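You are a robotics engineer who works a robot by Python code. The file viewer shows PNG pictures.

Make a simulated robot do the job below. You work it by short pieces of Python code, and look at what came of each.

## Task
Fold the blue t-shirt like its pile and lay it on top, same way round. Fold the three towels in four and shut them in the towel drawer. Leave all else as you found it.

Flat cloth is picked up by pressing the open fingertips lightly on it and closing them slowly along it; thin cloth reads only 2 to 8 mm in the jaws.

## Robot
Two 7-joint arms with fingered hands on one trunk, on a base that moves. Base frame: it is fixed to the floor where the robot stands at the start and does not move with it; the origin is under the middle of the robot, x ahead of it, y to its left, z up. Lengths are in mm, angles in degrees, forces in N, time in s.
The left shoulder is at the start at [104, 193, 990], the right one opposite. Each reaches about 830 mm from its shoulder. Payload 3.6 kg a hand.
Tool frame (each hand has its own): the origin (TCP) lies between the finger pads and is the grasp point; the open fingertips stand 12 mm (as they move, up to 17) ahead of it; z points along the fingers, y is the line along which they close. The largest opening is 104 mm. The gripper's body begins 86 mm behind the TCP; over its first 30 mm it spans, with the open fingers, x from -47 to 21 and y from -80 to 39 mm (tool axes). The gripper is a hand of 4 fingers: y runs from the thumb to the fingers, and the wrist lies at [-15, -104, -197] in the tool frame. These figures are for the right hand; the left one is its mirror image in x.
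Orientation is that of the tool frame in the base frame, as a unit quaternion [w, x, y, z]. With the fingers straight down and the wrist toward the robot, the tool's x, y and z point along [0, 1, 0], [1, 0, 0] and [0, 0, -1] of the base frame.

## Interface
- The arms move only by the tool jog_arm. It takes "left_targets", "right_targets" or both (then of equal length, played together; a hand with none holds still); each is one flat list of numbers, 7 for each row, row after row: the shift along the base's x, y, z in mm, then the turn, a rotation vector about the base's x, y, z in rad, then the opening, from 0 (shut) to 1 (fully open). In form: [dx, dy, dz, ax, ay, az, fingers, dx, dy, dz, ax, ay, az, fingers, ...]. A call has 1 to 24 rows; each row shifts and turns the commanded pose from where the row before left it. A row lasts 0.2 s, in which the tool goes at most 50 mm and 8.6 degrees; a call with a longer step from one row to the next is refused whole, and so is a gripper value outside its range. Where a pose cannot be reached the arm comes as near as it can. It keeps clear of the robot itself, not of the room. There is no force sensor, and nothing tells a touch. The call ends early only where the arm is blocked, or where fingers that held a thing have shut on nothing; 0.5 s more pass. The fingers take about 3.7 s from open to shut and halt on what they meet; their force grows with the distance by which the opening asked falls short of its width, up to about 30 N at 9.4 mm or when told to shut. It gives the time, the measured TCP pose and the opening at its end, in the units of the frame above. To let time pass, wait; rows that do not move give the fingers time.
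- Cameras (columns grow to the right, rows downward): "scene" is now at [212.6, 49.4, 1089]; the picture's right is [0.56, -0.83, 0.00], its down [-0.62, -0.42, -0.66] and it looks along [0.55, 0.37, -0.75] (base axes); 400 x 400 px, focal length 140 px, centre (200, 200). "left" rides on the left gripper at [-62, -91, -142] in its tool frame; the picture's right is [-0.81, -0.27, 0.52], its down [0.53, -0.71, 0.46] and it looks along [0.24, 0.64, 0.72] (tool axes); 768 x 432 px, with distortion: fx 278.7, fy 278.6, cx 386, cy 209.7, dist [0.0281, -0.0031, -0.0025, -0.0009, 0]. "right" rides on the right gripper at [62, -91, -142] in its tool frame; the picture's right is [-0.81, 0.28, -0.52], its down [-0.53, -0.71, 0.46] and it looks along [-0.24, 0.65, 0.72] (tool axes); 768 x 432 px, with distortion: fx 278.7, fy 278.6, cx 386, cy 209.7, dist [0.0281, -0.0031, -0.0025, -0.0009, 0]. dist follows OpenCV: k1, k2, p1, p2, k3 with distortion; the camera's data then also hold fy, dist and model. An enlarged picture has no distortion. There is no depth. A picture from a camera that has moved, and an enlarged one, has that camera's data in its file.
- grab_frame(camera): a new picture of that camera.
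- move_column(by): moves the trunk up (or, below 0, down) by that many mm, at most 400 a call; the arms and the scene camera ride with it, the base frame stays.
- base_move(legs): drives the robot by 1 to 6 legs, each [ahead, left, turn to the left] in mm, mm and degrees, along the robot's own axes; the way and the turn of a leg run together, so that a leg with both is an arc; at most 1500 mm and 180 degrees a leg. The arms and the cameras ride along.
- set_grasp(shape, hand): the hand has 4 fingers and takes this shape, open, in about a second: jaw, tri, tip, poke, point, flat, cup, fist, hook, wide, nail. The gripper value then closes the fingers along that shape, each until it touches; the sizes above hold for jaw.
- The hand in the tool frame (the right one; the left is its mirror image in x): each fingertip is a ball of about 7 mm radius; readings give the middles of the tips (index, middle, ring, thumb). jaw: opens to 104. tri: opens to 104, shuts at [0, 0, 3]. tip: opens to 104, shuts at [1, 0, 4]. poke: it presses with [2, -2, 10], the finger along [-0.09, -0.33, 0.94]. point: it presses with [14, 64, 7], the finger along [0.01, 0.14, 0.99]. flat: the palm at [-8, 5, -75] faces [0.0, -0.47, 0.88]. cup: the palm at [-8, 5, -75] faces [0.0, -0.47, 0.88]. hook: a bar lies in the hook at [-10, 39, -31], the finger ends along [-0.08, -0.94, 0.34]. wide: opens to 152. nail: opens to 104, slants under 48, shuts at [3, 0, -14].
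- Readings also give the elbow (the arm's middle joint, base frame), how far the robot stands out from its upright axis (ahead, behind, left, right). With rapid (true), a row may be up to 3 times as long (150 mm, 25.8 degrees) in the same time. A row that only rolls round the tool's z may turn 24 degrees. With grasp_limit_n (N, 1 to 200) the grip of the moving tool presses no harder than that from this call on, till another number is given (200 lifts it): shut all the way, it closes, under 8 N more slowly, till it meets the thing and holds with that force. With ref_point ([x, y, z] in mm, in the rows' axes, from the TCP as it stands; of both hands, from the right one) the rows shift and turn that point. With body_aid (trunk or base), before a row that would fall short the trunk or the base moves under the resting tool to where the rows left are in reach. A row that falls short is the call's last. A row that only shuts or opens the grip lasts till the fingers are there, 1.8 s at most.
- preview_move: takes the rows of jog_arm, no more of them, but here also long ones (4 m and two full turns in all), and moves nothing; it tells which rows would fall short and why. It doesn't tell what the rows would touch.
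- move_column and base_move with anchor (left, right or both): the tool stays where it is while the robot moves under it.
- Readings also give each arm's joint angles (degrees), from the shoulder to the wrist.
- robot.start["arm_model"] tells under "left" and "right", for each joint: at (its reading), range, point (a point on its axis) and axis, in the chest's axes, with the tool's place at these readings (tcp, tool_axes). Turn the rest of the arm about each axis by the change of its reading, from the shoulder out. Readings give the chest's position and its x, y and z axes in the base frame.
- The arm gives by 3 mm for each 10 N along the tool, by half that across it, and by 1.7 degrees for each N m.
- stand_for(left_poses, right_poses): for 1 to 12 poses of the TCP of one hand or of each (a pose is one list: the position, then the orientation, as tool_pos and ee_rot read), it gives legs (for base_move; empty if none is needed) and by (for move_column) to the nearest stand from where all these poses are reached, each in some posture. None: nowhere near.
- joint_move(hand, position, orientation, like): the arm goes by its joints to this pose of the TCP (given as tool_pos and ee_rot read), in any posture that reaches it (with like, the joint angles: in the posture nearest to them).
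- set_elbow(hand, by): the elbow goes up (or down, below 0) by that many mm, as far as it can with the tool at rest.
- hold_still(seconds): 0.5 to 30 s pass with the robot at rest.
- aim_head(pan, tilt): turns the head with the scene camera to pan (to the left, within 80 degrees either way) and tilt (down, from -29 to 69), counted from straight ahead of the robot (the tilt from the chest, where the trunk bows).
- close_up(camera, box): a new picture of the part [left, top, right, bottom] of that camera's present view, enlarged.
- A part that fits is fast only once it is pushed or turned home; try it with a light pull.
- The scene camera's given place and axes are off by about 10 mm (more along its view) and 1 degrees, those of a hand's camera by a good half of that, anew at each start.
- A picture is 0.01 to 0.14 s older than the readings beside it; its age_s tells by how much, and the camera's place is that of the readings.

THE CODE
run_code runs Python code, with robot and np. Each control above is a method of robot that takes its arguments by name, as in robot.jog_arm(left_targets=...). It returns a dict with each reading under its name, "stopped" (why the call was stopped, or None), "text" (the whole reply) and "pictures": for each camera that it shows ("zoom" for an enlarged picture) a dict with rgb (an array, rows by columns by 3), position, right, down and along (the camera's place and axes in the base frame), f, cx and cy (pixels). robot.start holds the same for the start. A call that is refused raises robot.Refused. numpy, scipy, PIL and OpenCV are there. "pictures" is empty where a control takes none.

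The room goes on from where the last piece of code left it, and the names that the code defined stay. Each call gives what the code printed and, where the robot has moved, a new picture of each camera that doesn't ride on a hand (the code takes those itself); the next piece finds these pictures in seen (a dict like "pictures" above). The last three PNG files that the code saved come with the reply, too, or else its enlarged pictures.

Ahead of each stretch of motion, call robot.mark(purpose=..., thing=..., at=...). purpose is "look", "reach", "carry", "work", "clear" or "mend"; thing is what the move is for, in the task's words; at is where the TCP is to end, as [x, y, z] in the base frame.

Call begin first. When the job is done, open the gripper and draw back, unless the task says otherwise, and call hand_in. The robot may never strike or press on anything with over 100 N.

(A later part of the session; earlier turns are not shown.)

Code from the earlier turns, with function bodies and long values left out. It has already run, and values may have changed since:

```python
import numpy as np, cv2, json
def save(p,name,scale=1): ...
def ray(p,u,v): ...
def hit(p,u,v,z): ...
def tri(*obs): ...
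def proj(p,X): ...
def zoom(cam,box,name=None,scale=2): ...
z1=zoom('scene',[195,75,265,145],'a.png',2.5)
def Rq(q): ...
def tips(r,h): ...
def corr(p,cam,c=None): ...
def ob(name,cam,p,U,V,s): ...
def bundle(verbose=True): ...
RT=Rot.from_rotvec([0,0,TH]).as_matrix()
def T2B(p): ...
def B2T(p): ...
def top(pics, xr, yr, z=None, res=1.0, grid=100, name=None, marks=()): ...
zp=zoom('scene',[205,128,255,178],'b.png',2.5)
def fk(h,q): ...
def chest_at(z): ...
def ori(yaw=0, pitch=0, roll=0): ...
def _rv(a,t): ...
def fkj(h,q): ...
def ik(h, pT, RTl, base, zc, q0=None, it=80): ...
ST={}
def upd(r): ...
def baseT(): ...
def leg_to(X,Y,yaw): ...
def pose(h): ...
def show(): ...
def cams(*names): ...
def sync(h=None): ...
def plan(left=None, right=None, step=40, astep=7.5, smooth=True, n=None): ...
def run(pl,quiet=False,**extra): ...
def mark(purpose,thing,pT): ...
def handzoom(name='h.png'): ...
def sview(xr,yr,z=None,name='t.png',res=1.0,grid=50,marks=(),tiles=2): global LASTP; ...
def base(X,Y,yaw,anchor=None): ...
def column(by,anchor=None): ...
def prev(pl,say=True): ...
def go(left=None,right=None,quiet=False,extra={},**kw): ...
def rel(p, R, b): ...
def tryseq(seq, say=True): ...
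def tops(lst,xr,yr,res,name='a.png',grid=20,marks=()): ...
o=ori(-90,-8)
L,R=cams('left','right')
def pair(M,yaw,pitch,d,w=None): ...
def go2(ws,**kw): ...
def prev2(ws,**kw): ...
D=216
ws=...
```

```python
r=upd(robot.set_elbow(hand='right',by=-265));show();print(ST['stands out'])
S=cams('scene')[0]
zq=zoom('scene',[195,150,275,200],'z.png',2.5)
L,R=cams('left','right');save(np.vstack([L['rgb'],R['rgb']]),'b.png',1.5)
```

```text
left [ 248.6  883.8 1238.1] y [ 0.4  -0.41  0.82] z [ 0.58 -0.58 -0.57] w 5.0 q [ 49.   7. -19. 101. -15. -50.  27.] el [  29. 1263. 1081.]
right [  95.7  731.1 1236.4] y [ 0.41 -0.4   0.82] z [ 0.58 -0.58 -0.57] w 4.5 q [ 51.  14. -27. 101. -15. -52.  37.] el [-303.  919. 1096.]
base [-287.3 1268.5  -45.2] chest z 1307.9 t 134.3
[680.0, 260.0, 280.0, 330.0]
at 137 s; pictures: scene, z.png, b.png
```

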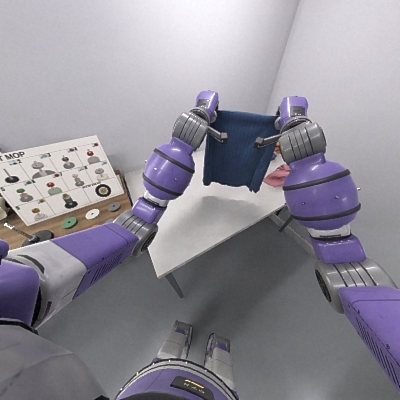

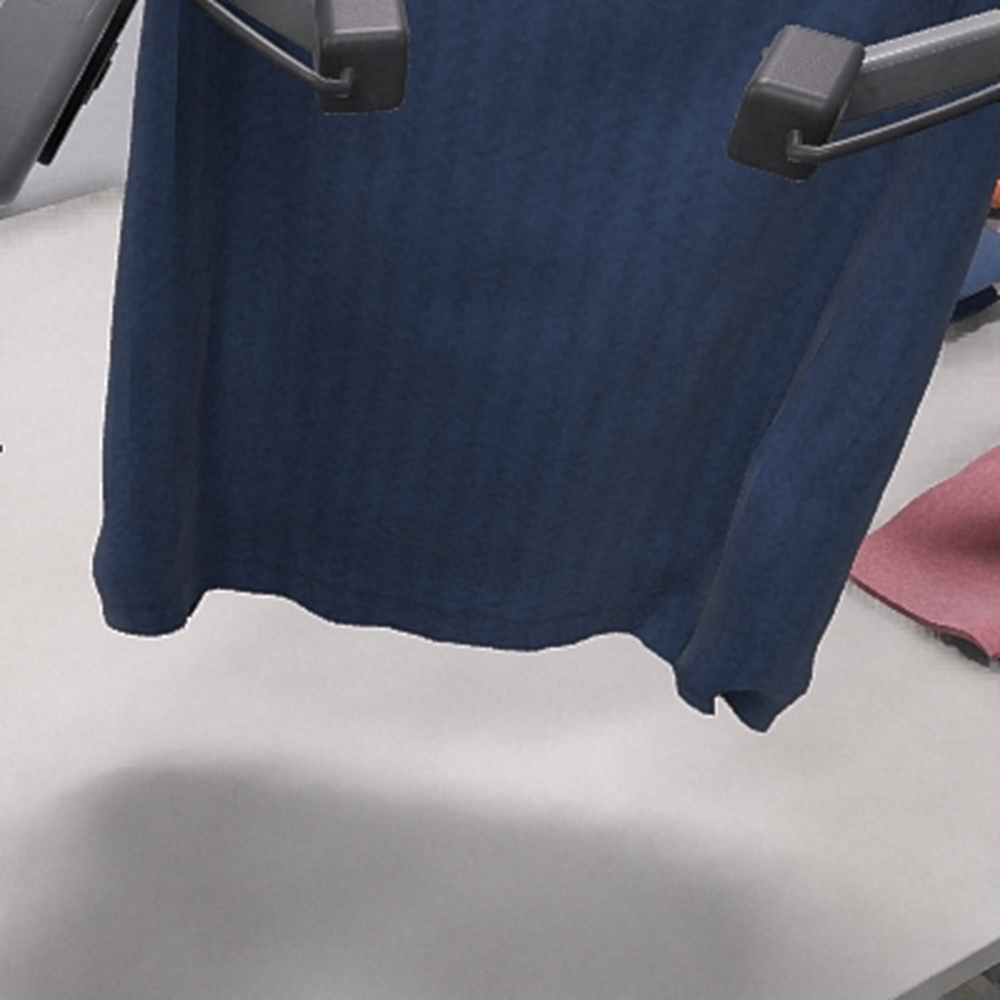

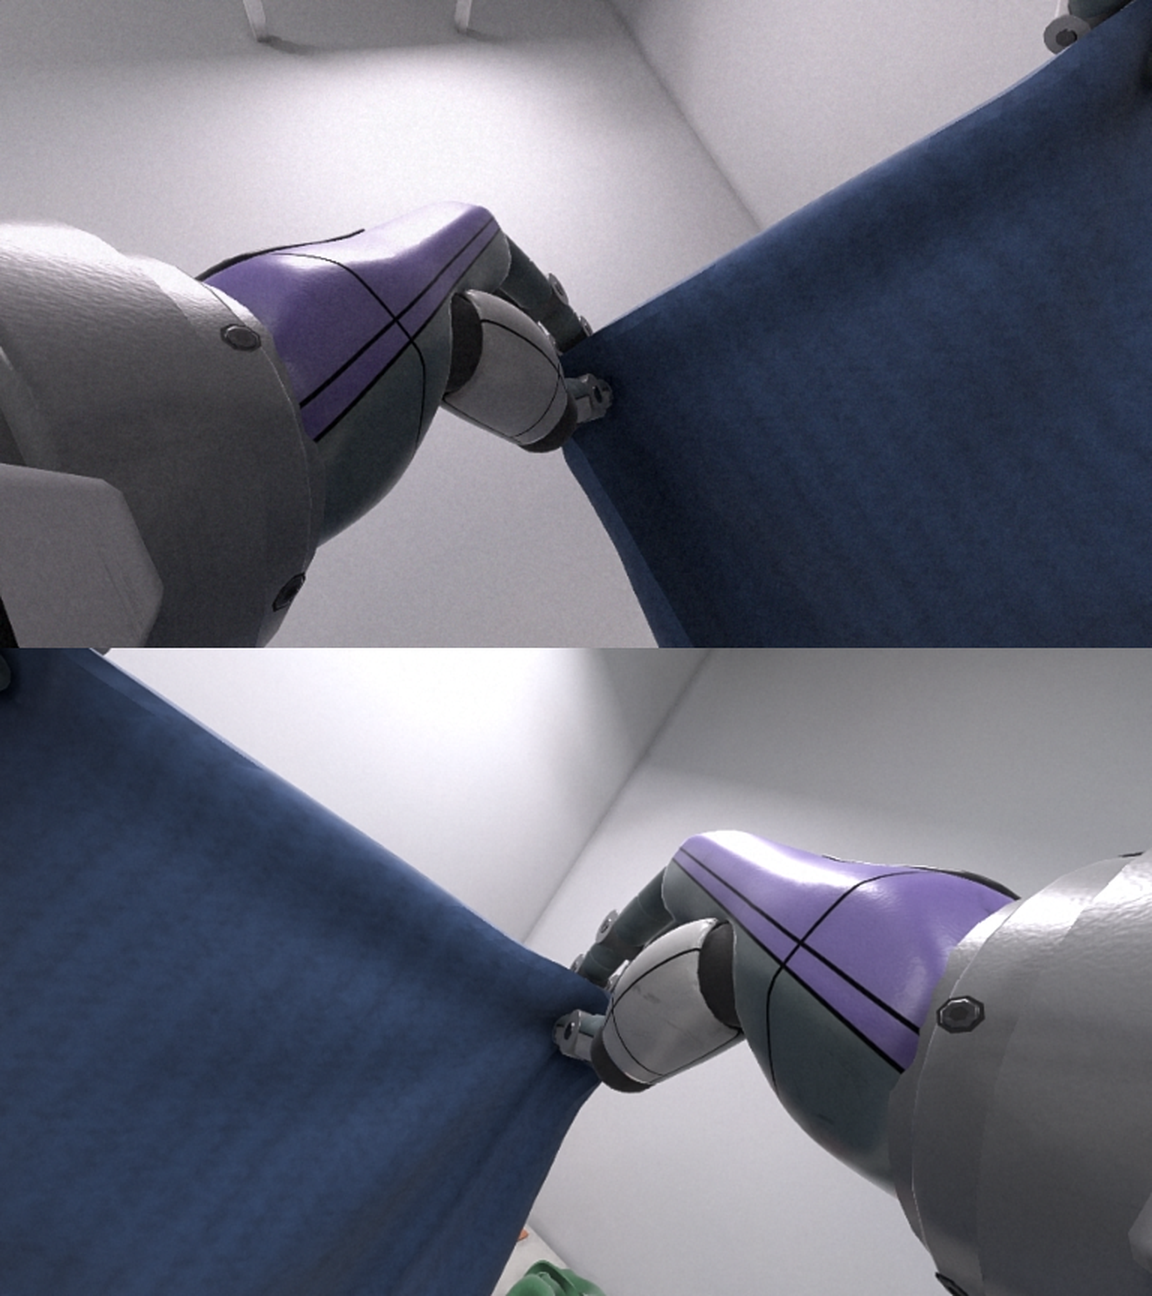

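```python
def onplane(p,u,v,P0,n):
    o,d=ray(p,u,v);o=B2T(o);d=d@RT;return o+d*((np.array(P0)-o)@n)/(d@n)
n=np.array([.7071,-.7071,0]);M=(pose('left')[0]+pose('right')[0])/2
for q in[(140,635),(765,730),(520,650)]:
    print([(onplane(corr(zq,'scene'),q[0]/2.5,q[1]/2.5,M+n*k,n)-M).round() for k in(-15,10)])
bp=(-150,415,0)
tryseq([(bp,*[w[:2] for w in pair(M_,0,p_,D)]) for M_,p_ in[([600,372,1230],58),([665,372,1195],60),([600,372,1100],56),([470,372,980],48),([350,372,885],38)]])
```

```text
[array([  77.,   98., -324.]), array([  99.,   85., -347.])]
[array([-100.,  -79., -315.]), array([ -86., -101., -337.])]
[array([ -31.,   -9., -296.]), array([ -14.,  -28., -318.])]
every row is in reach
at 139 s; pictures: scene
```

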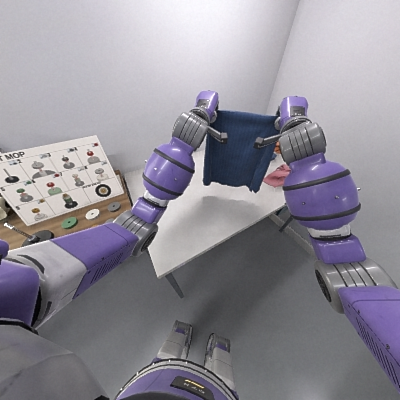

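```python
base(*bp)
upd(robot.aim_head(pan=0,tilt=40))
zq=zoom('scene',[120,110,320,310],'z.png',2.5);print(ST['stands out'])
```

```text
left [ 507.8  534.4 1238.6] y [ 0.57 -0.    0.82] z [ 0.82  0.01 -0.57] w 4.5 q [ 49.   7. -19. 101. -15. -50.  27.] el [  85.  646. 1081.]
right [ 507.8  318.6 1237.2] y [0.57 0.   0.82] z [ 0.82  0.   -0.57] w 4.2 q [ 51.  14. -27. 101. -15. -52.  38.] el [  94.  168. 1096.]
base [-1.468e+02  4.248e+02  4.000e-01] chest z 1308.0 t 146.5
[680.0, 260.0, 280.0, 330.0]
at 148 s; pictures: scene, z.png
```

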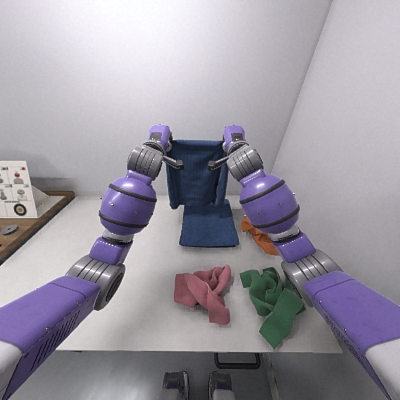

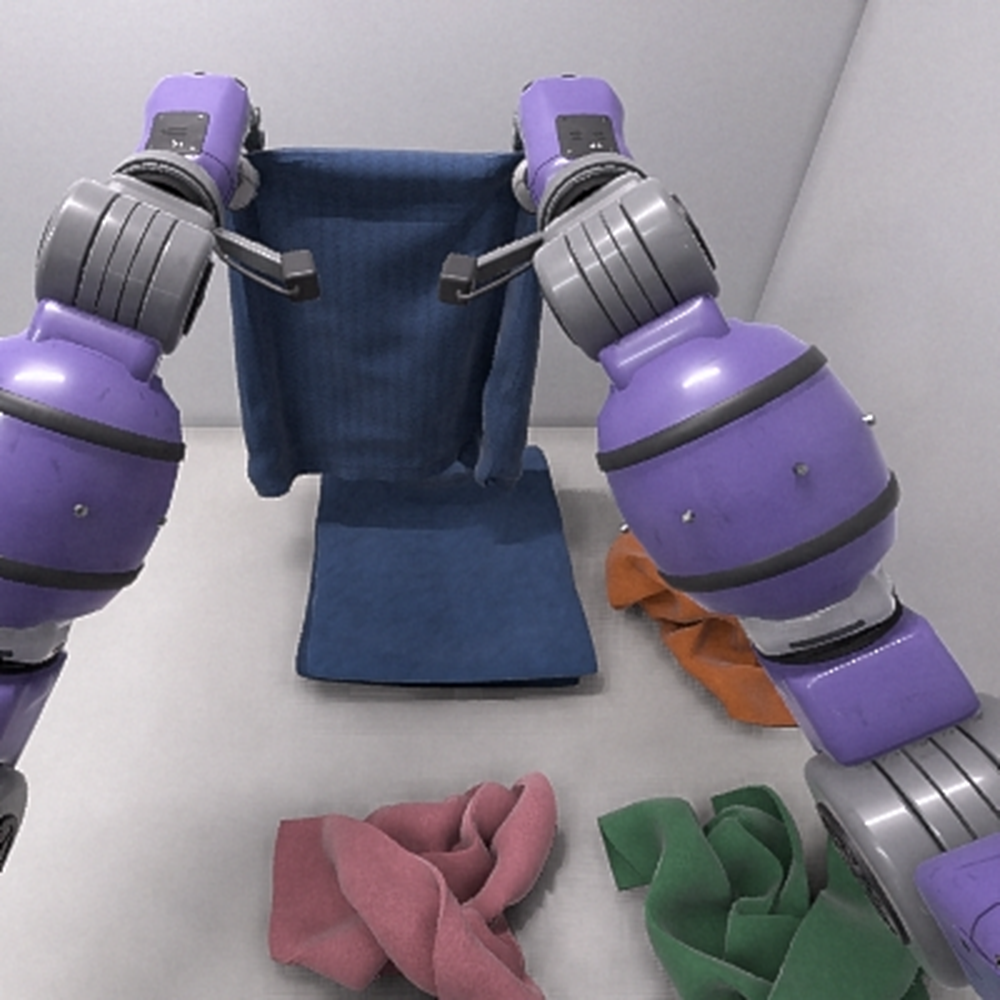

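```python
c=corr(zq,'scene');a=corr(z1,'scene');b=corr(zp,'scene')
for n,(p,q,s) in dict(FL=((112,513),(125,567),(306,672)),FR=((884,548),(883,625),(597,672)),BR=((793,297),(815,205),(538,447))).items():
    X,e=tri((a,p[0]/2.5,p[1]/2.5),(b,q[0]/2.5,q[1]/2.5),(c,s[0]/2.5,s[1]/2.5));print(n,B2T(X).round(),e)
for q in[(325,175),(655,191)]: print('collar',B2T(hit(b,q[0]/2.5,q[1]/2.5,850)).round())
go2([pair([600,385,1232],0,58,D),pair([668,373,1215],0,60,D)],step=22)
zq=zoom('scene',[150,130,280,260],'z.png',2.5);show();print(ST['stands out'])
```

```text
FL [327. 502. 849.] [0.9, 0.5, 1.2]
FR [330. 234. 849.] [0.3, 0.3, 0.6]
BR [650. 244. 853.] [0.7, 0.9, 1.3]
collar [652. 451. 850.]
collar [658. 310. 850.]
left [ 669.1  480.4 1213.8] err [ 1.1 -0.6 -1.2] w 4.5 tipz [5.1, 3.7, 1.1, 1.4] q [ 80.  -5. -31.  27. -70. -18.  96.]
right [ 668.7  265.5 1214. ] err [ 0.7  0.5 -1. ] w 4.2 tipz [5.0, 3.9, 0.3, 0.7] q [ 72.   3. -13.  41. -34.  -9.  46.]
left [ 669.1  480.4 1213.8] y [ 0.5  -0.    0.86] z [ 0.86 -0.   -0.5 ] w 4.5 q [ 80.  -5. -31.  27. -70. -18.  96.] el [ 168.  574. 1225.]
right [ 668.7  265.5 1214. ] y [0.5  0.   0.87] z [ 0.87  0.   -0.5 ] w 4.2 q [ 72.   3. -13.  41. -34.  -9.  46.] el [ 159.  224. 1186.]
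base [-1.466e+02  4.246e+02  4.000e-01] chest z 1307.8 t 150.6
[840.0, 260.0, 260.0, 280.0]
at 151 s; pictures: scene, z.png
```

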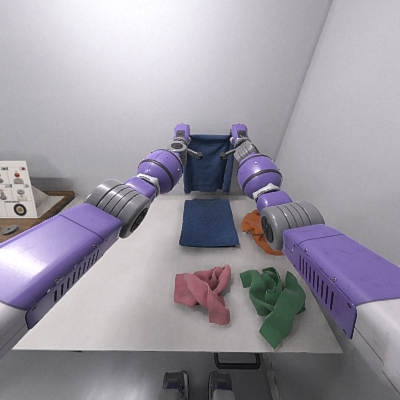

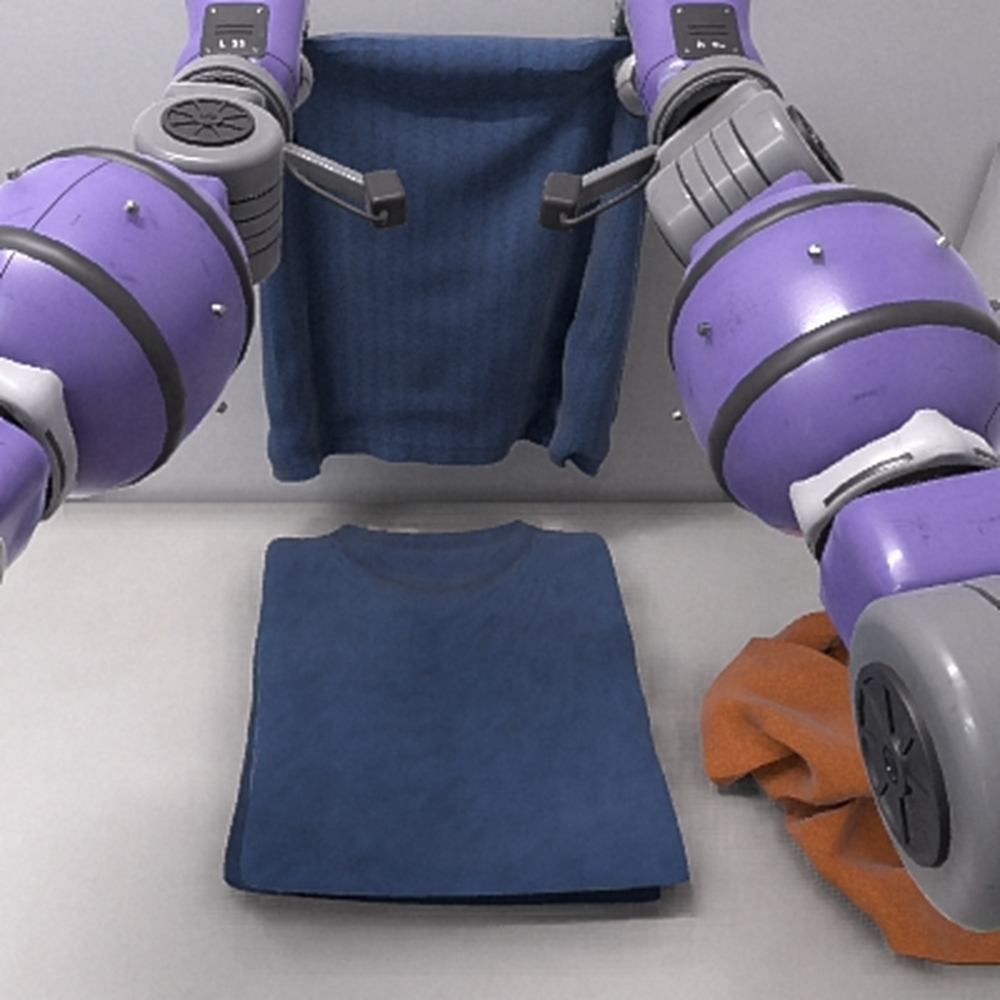

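```python
go2([pair([668,375,1178],0,60,D),pair([640,375,1148],0,59,D),pair([575,374,1095],0,56,D)],step=16)
zq=zoom('scene',[150,140,280,270],'z.png',2.5)
L,R=cams('left','right');save(np.vstack([L['rgb'],R['rgb']]),'b.png',1.5)
```

```text
left [ 576.1  481.1 1095.3] err [ 1.1 -0.9  0.3] w 4.5 tipz [5.1, 3.7, 1.1, 1.4] q [ 58.  11. -48.  66. -46. -37.  83.]
right [ 575.7  265.9 1094.7] err [ 0.7 -0.1 -0.3] w 4.2 tipz [5.0, 3.9, 0.3, 0.7] q [ 45.   9. -16.  72. -32. -18.  47.]
at 156 s; pictures: scene, z.png, b.png
```

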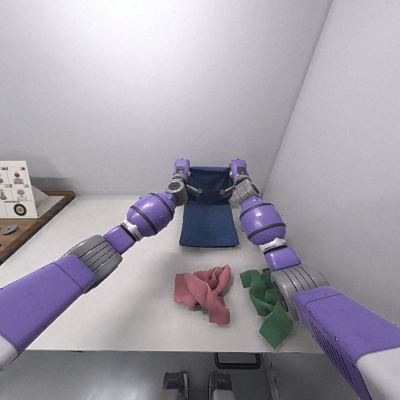

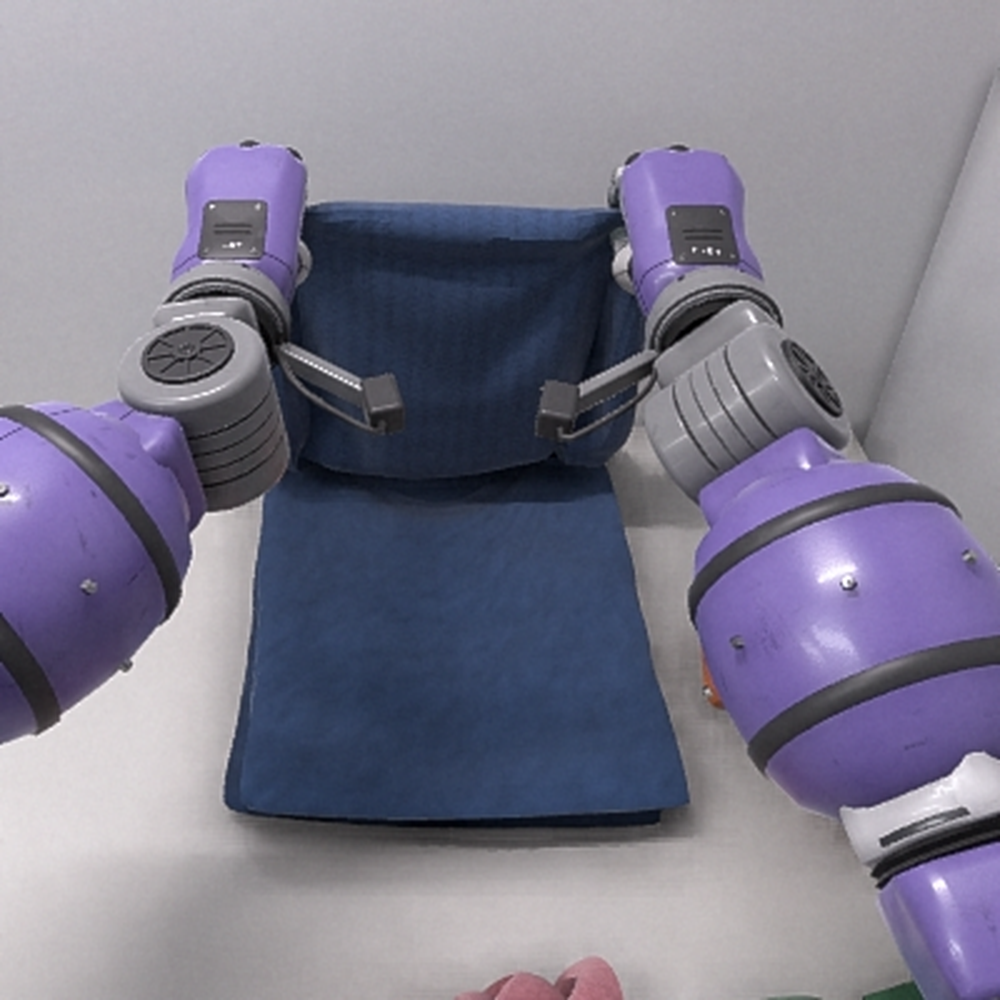

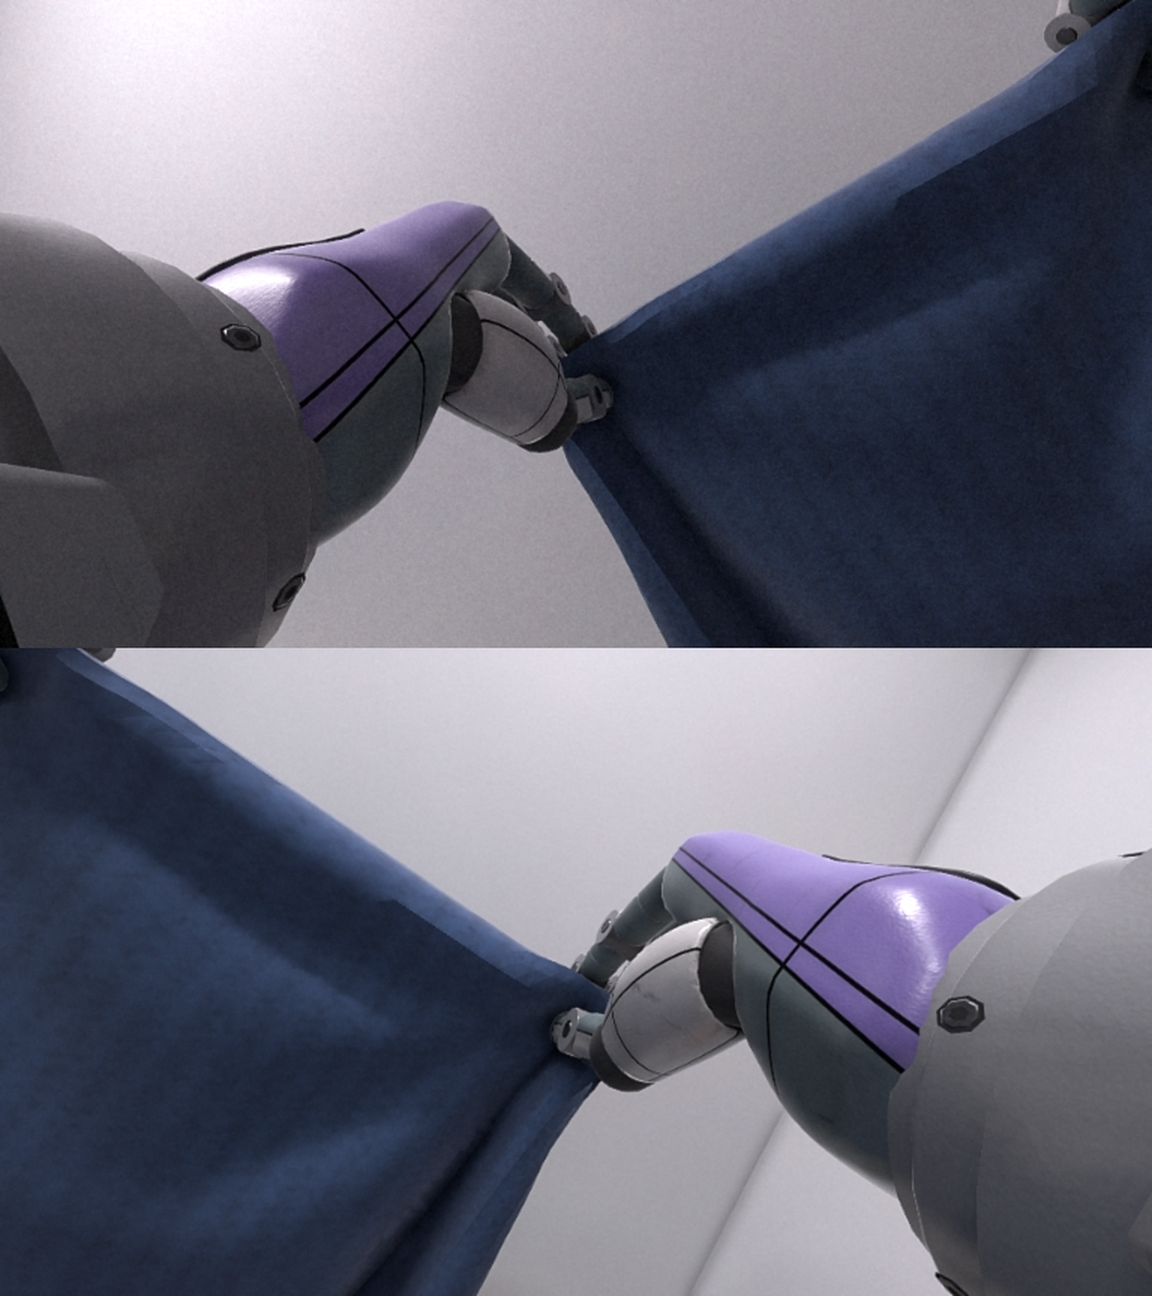

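```python
go2([pair([485,373,1012],0,50,D),pair([405,371,935],0,44,D),pair([366,370,892],0,40,D)],step=20)
zq=zoom('scene',[150,160,280,290],'z.png',2.5);show()
L,R=cams('left','right');save(np.vstack([L['rgb'],R['rgb']]),'b.png',1.5)
sview((250,760),(150,600),z=870,res=0.7,grid=20,tiles=1);
```

```text
left [366.7 477.5 892.6] err [ 0.7 -0.5  0.6] w 4.2 tipz [5.1, 3.7, 1.1, 1.4] q [ 26.  21. -55.  92. -51. -51.  85.]
right [367.1 262.  892.3] err [ 1.1 -0.   0.3] w 4.0 tipz [5.0, 3.9, 0.3, 0.7] q [  6.  12. -15.  98. -37. -22.  50.]
left [366.7 477.5 892.6] y [ 0.77 -0.    0.64] z [ 0.64 -0.   -0.77] w 4.2 q [ 26.  21. -55.  92. -51. -51.  85.] el [ -29.  707. 1024.]
right [367.1 262.  892.3] y [ 0.77 -0.    0.64] z [ 0.64 -0.   -0.77] w 4.0 q [  6.  12. -15.  98. -37. -22.  50.] el [-119.  172.  998.]
base [-1.466e+02  4.246e+02  4.000e-01] chest z 1308.3 t 159.4
at 159 s; pictures: scene, z.png, b.png, t.png
```

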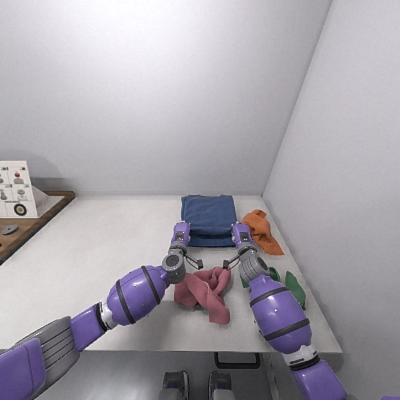

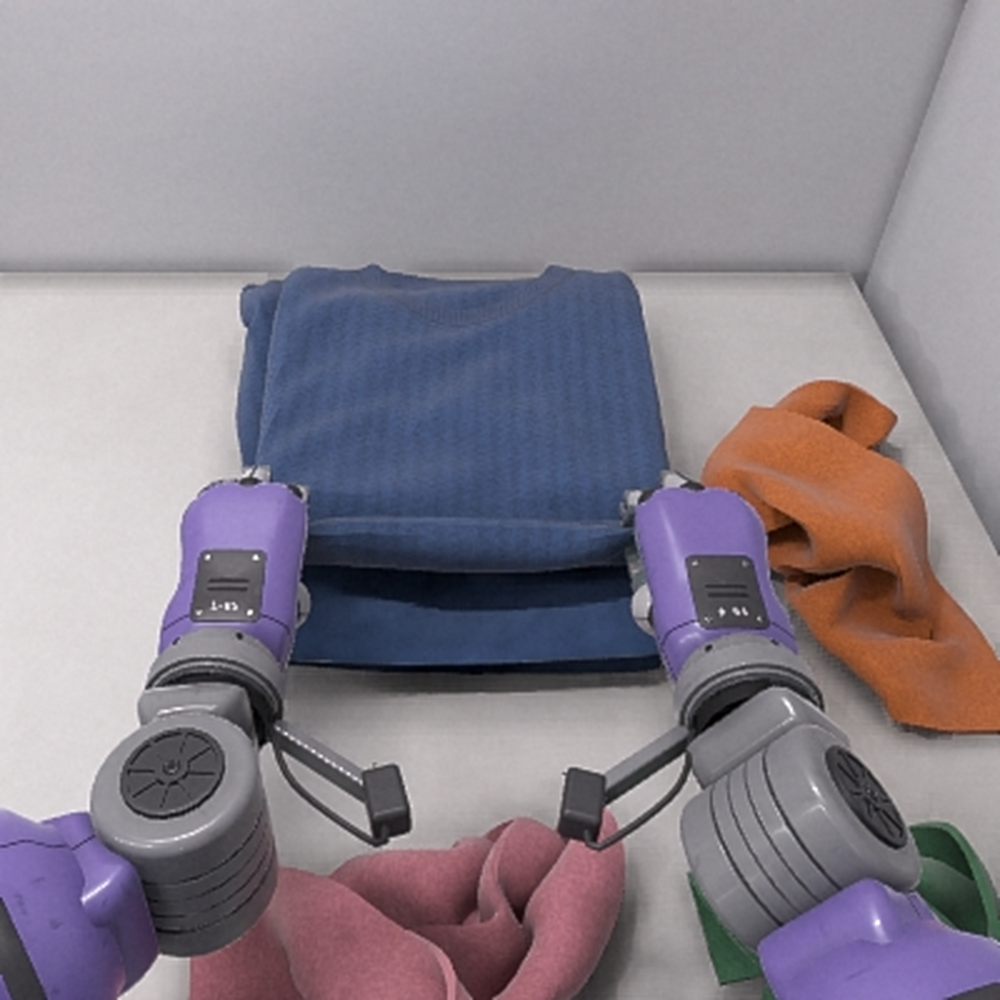

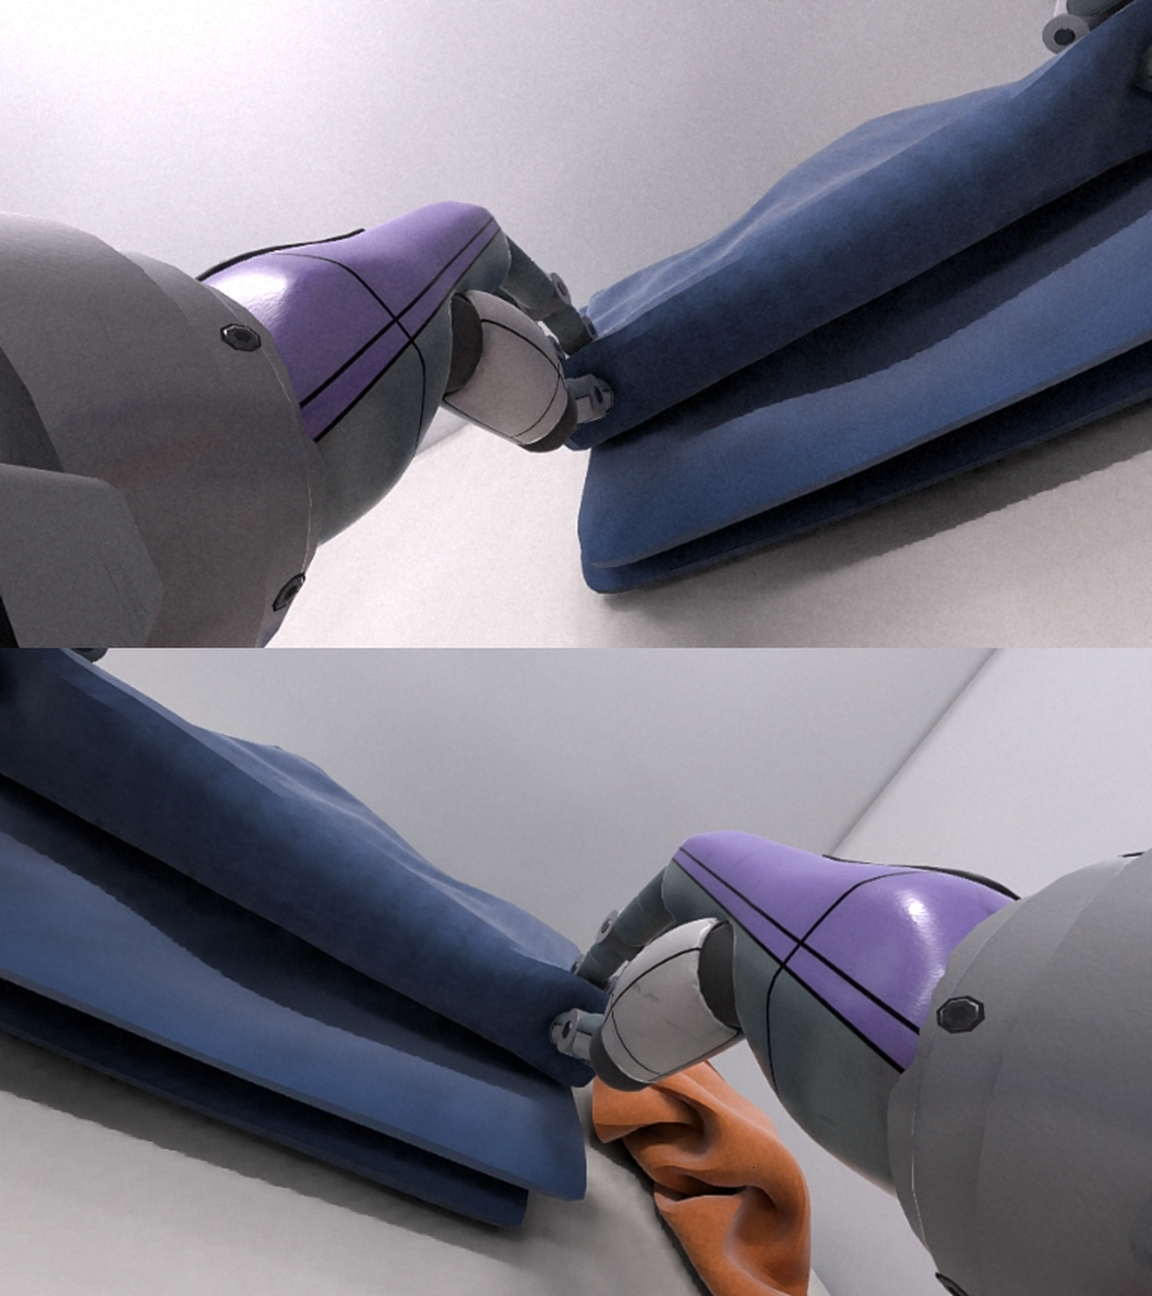

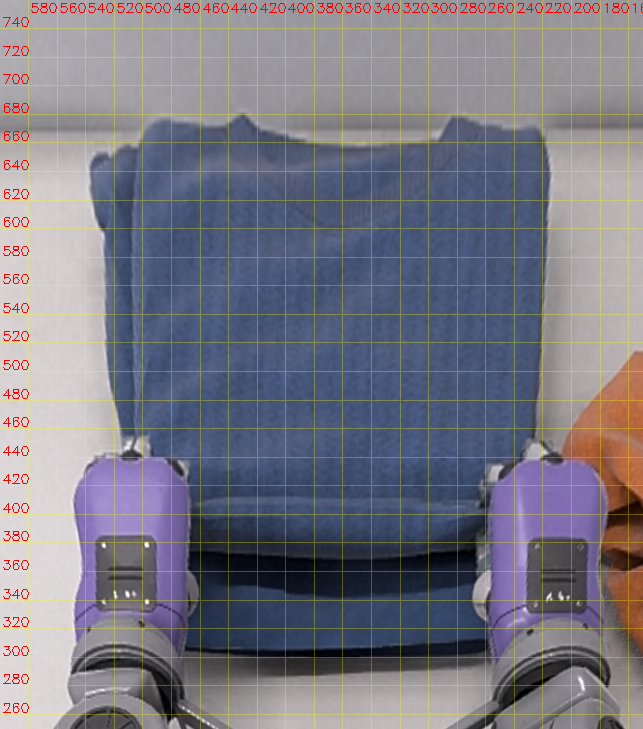

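```python
go2([pair([350,370,876],0,42,D)],n=2,quiet=True)
mark('clear','blue t-shirt',[300,478,960])
go2([pair([342,370,878],0,42,D,30)],n=5,quiet=True)
go2([pair([315,370,885],0,40,D,36),pair([285,375,960],0,25,D+30,44),pair([240,395,1060],0,12,D+150,50)],step=28)
zq=zoom('scene',[160,170,270,280],'z.png',2.5);show()
L,R=cams('left','right');save(np.vstack([L['rgb'],R['rgb']]),'b.png',1.5)
sview((250,760),(150,600),z=870,res=0.7,grid=20,tiles=1);
```

```text
STOPPED: stopped in row 9 (right hand): the arm was blocked; the commanded pose is now the measured one
OFF PLAN after rows 0 9 time: 165.4
left_tool_pos: [794.4, 507.2, 1052.9]
left_ee_rot: [0.063, 0.536, 0.836, 0.099]
left_gripper_width: 48.8
left_shape: jaw
left_fingertips: [[-5.9, 31.0, 4.5], [11.2, 32.1, 3.6], [27.1, 32.0, 0.3], [-0.3, -33.1, 3.9]]
left_joint angles: [30.9, 40.8, -36.2, 143.0, 10.3, -95.0, 52.2]
left_elbow: [453.0, 615.0, 1083.0]
right_tool_pos: [940.4, 188.5, 1054.0]
right_ee_rot: [0.058, 0.535, 0.837, 0.095]
right_gripper_width: 49.2
right_shape: jaw
right_fingertips: [[6.5, 32.1, 4.4], [-10.8, 32.3, 4.5], [-28.0, 33.6, -0.2], [0.3, -33.2, 3.0]]
right_joint angles: [12.9, 34.1, -6.9, 143.5, 17.4
left [ 243.7  568.4 1052.9] y [ 0.97 -0.    0.23] z [ 0.23  0.   -0.97] w 48.8 q [ 31.  41. -36. 143.  10. -95.  52.] el [ -21.  809. 1083.]
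right [ 242.9  217.8 1054. ] y [0.98 0.   0.22] z [ 0.22  0.   -0.98] w 49.2 q [ 13.  34.  -7. 144.  17. -90.  31.] el [ -84.   60. 1047.]
base [-1.466e+02  4.244e+02  4.000e-01] chest z 1307.9 t 165.4
Traceback (most recent call last):
  File "code64", line 5, in <module>
    go2([pair([315,370,885],0,40,D,36),pair([285,375,960],0,25,D+30,44),pair([240,395,1060],0,12,D+150,50)],step=28)
    ~~~^^^^^^^^^^^^^^^^^^^^^^^^^^^^^^^^^^^^^^^^^^^^^^^^^^^^^^^^^^^^^^^^^^^^^^^^^^^^^^^^^^^^^^^^^^^^^^^^^^^^^^^^^^^^^
  File "code57", line 5, in go2
    def go2(ws,**kw): return go(left=[w[0] for w in ws],right=[w[1] for w in ws],**kw)
                             ~~^^^^^^^^^^^^^^^^^^^^^^^^^^^^^^^^^^^^^^^^^^^^^^^^^^^^^^^
  File "code31", line 15, in go
    return run(pl,quiet,**extra)
  File "code14", line 66, in run
    print('OFF PLAN after rows',a,b,r['text'][:600]);sync();show();raise RuntimeError('off plan')
                                                                   ^^^^^^^^^^^^^^^^^^^^^^^^^^^^^^
RuntimeError: off plan
at 165 s; pictures: scene
```

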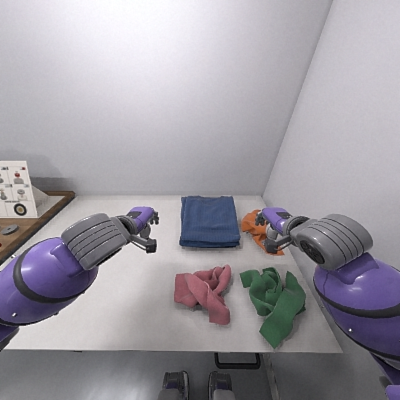

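```python
print(ST['stands out'])
zq=zoom('scene',[165,180,255,270],'z.png',2.5)
L,R=cams('left','right');save(np.vstack([L['rgb'],R['rgb']]),'b.png',1.5)
sview((250,760),(150,600),z=872,res=0.7,grid=20,tiles=1);
```

```text
[440.0, 260.0, 460.0, 440.0]
at 165 s; pictures: z.png, b.png, t.png
```

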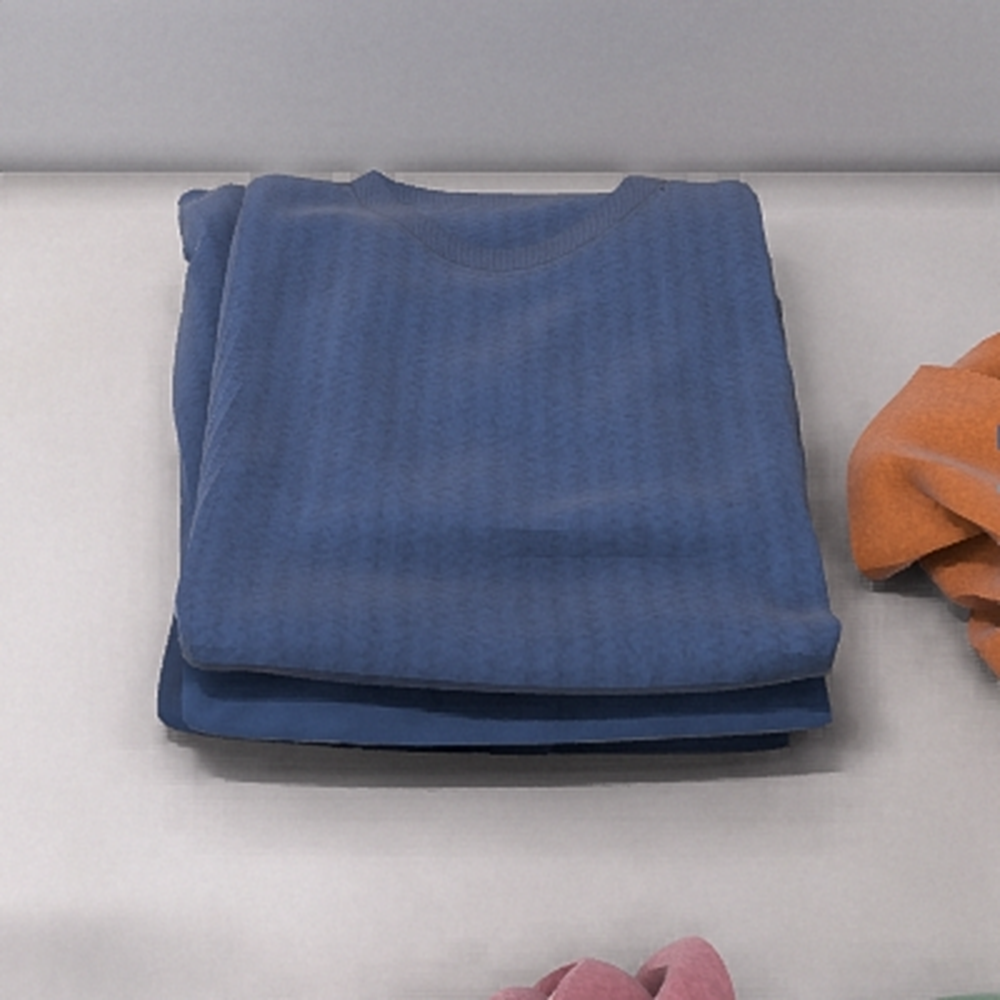

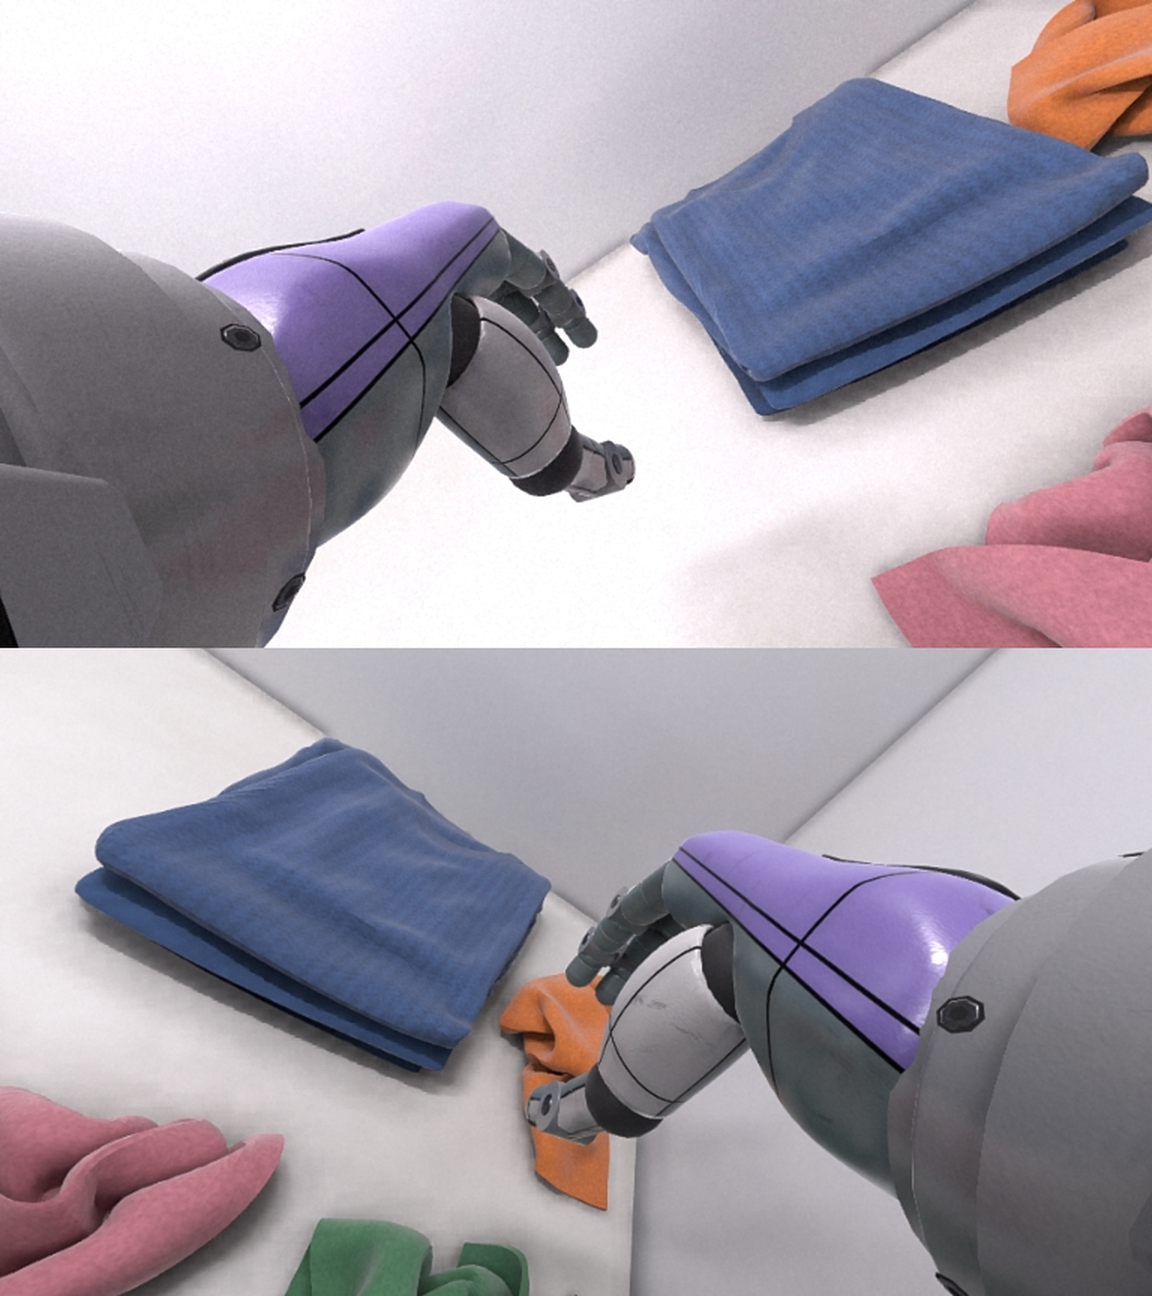

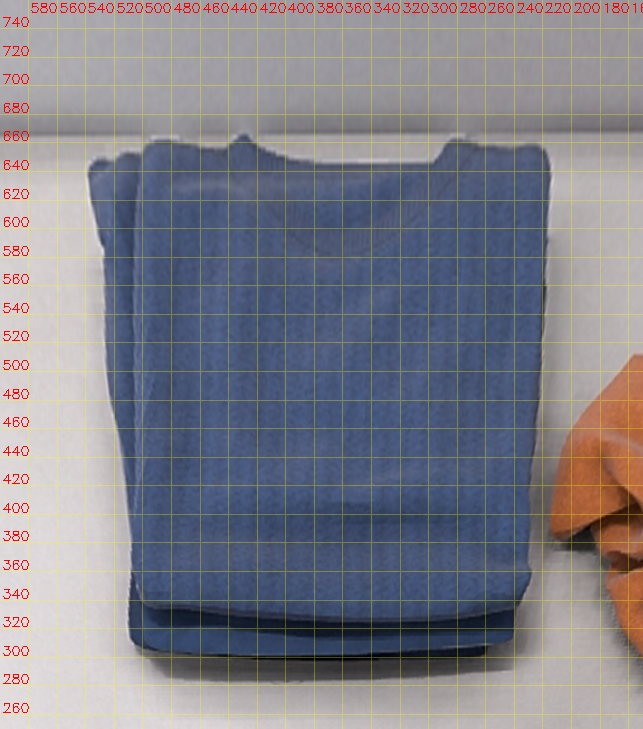

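```python
zpk=zoom('scene',[168,258,242,332],'a.png',2.5)
zgr=zoom('scene',[234,262,324,352],'b.png',2.5)
sview((-30,680),(-30,560),z=822,res=0.7,grid=50,tiles=3,name='t.png');
Lk,Rk=L,R
```

```text
at 165 s; pictures: a.png, b.png, t.png
```

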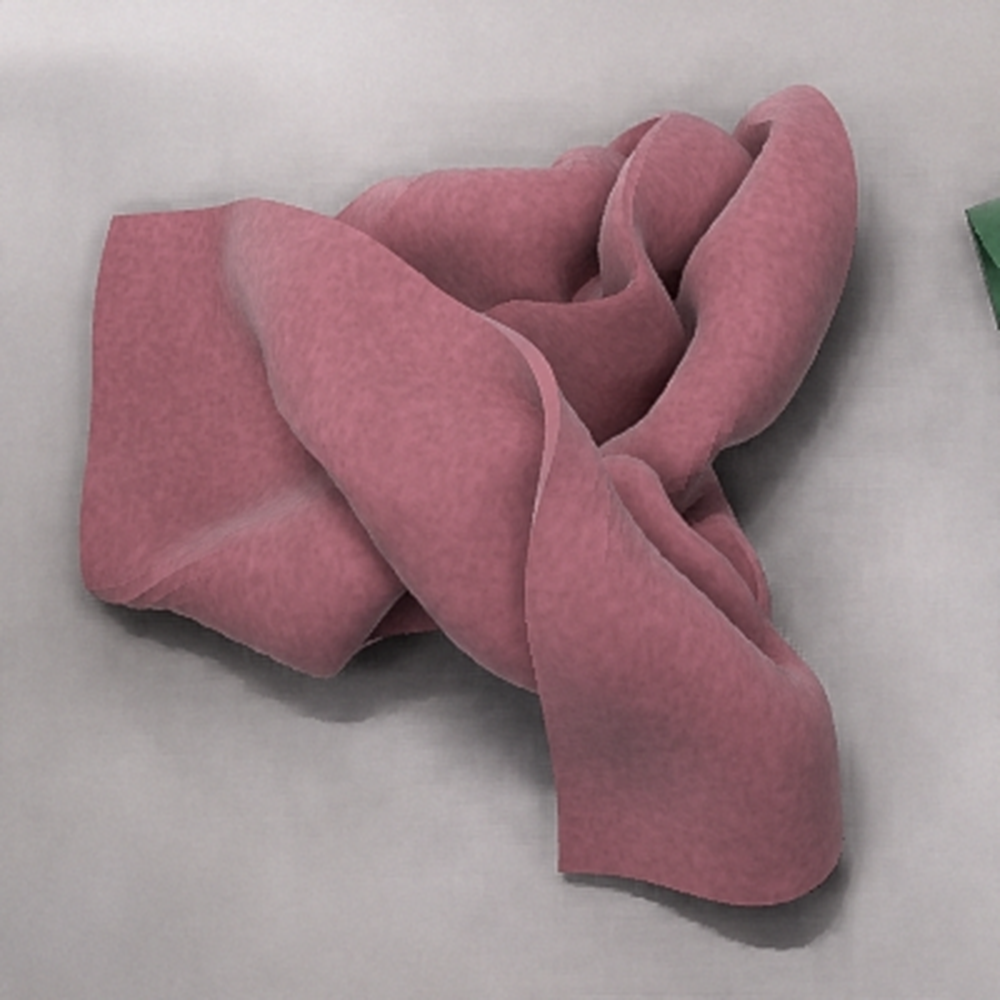

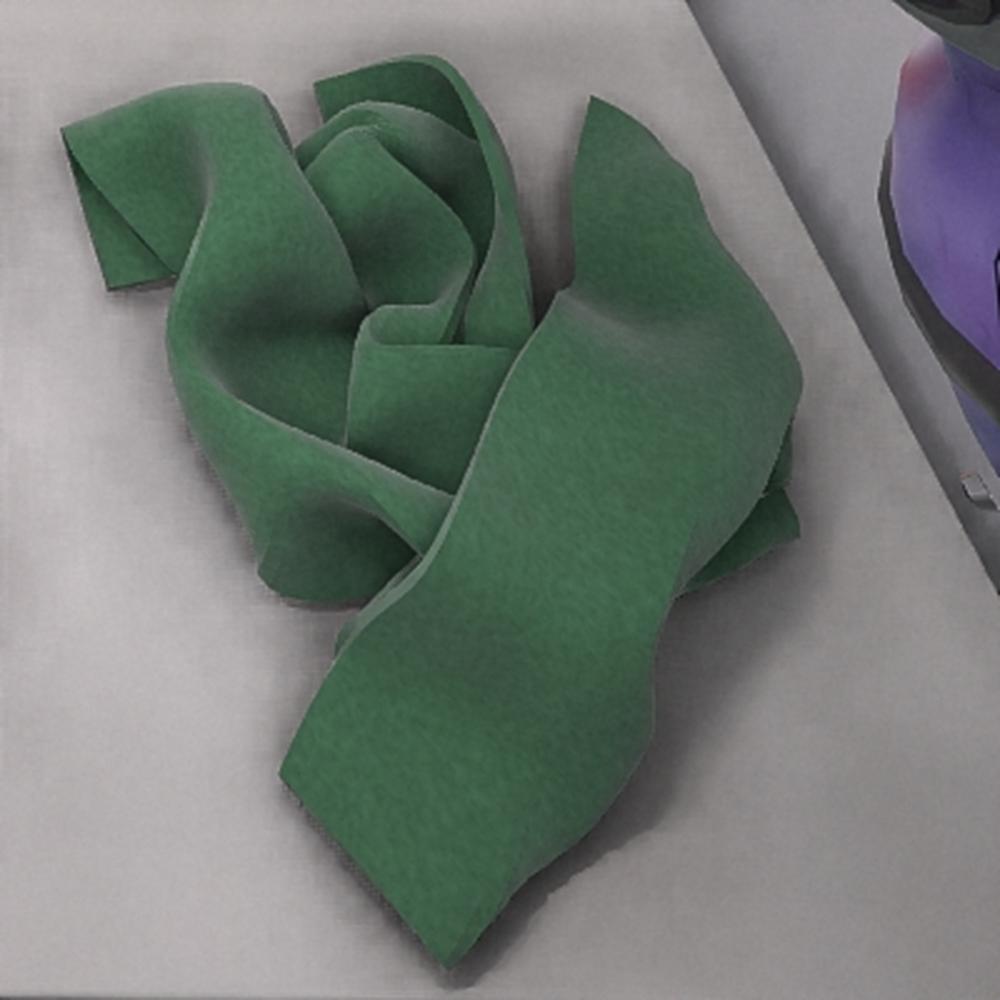

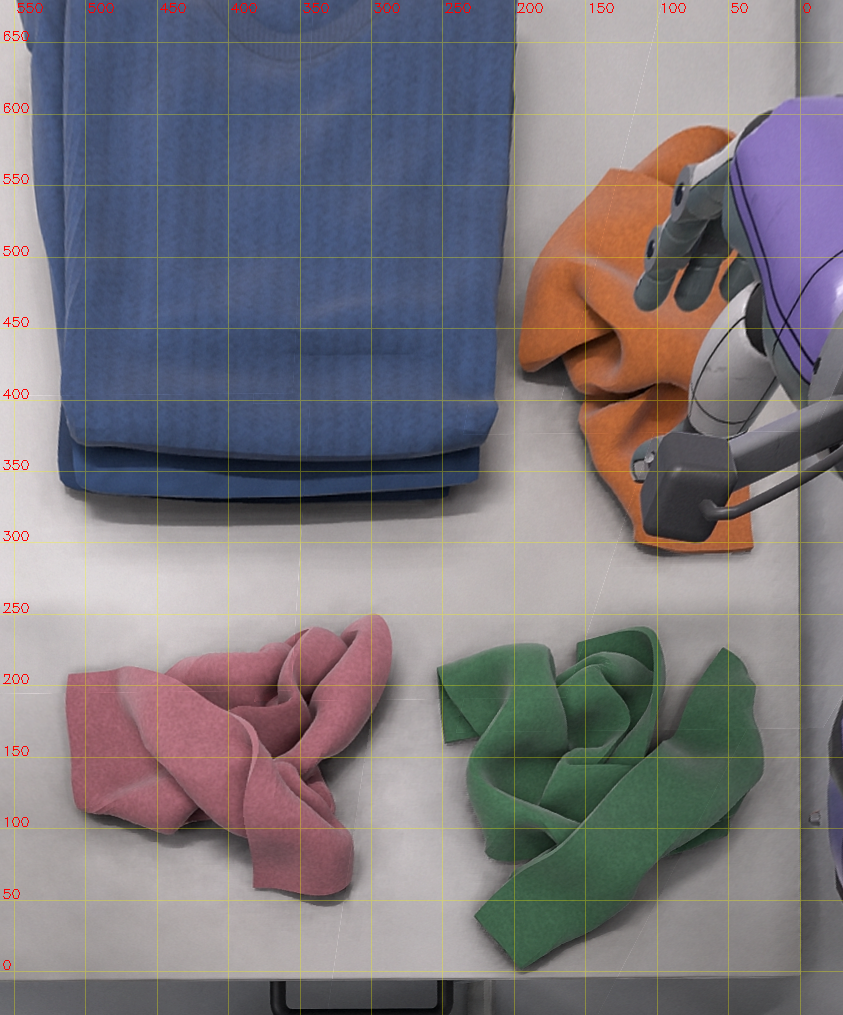

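```python
b0=(-290,690,-35)
mark('reach','pink towel',[85,363,900])
base(*b0)
pl=plan(left=[([190,600,1010],ori(-20),40),([186,560,970],ori(-10),40)],right=[([60,350,980],ori(-70),38),([85,364,915],ori(-82),38)],step=35)
prev(pl)
tryseq([(baseT(),([186,560,970],ori(-10)),([85,364,832],ori(-82))),(baseT(),([186,560,970],ori(-10)),([120,300,960],ori(-30,10))),(baseT(),([186,490,832],ori(0)),([140,280,960],ori(-10,10)))])
```

```text
left [ 111.1  581.7 1052. ] y [ 0.79 -0.57  0.23] z [ 0.19 -0.13 -0.97] w 48.8 q [ 31.  41. -36. 143.  10. -95.  52.] el [  34.  934. 1083.]
right [ -92.6  296.2 1053.2] y [ 0.79 -0.57  0.22] z [ 0.19 -0.12 -0.97] w 49.2 q [ 13.  34.  -7. 144.  17. -90.  31.] el [-450.  358. 1047.]
base [-286.9  691.   -35. ] chest z 1307.9 t 168.1
8 rows every row is in reach
every row is in reach
at 168 s; pictures: scene
```

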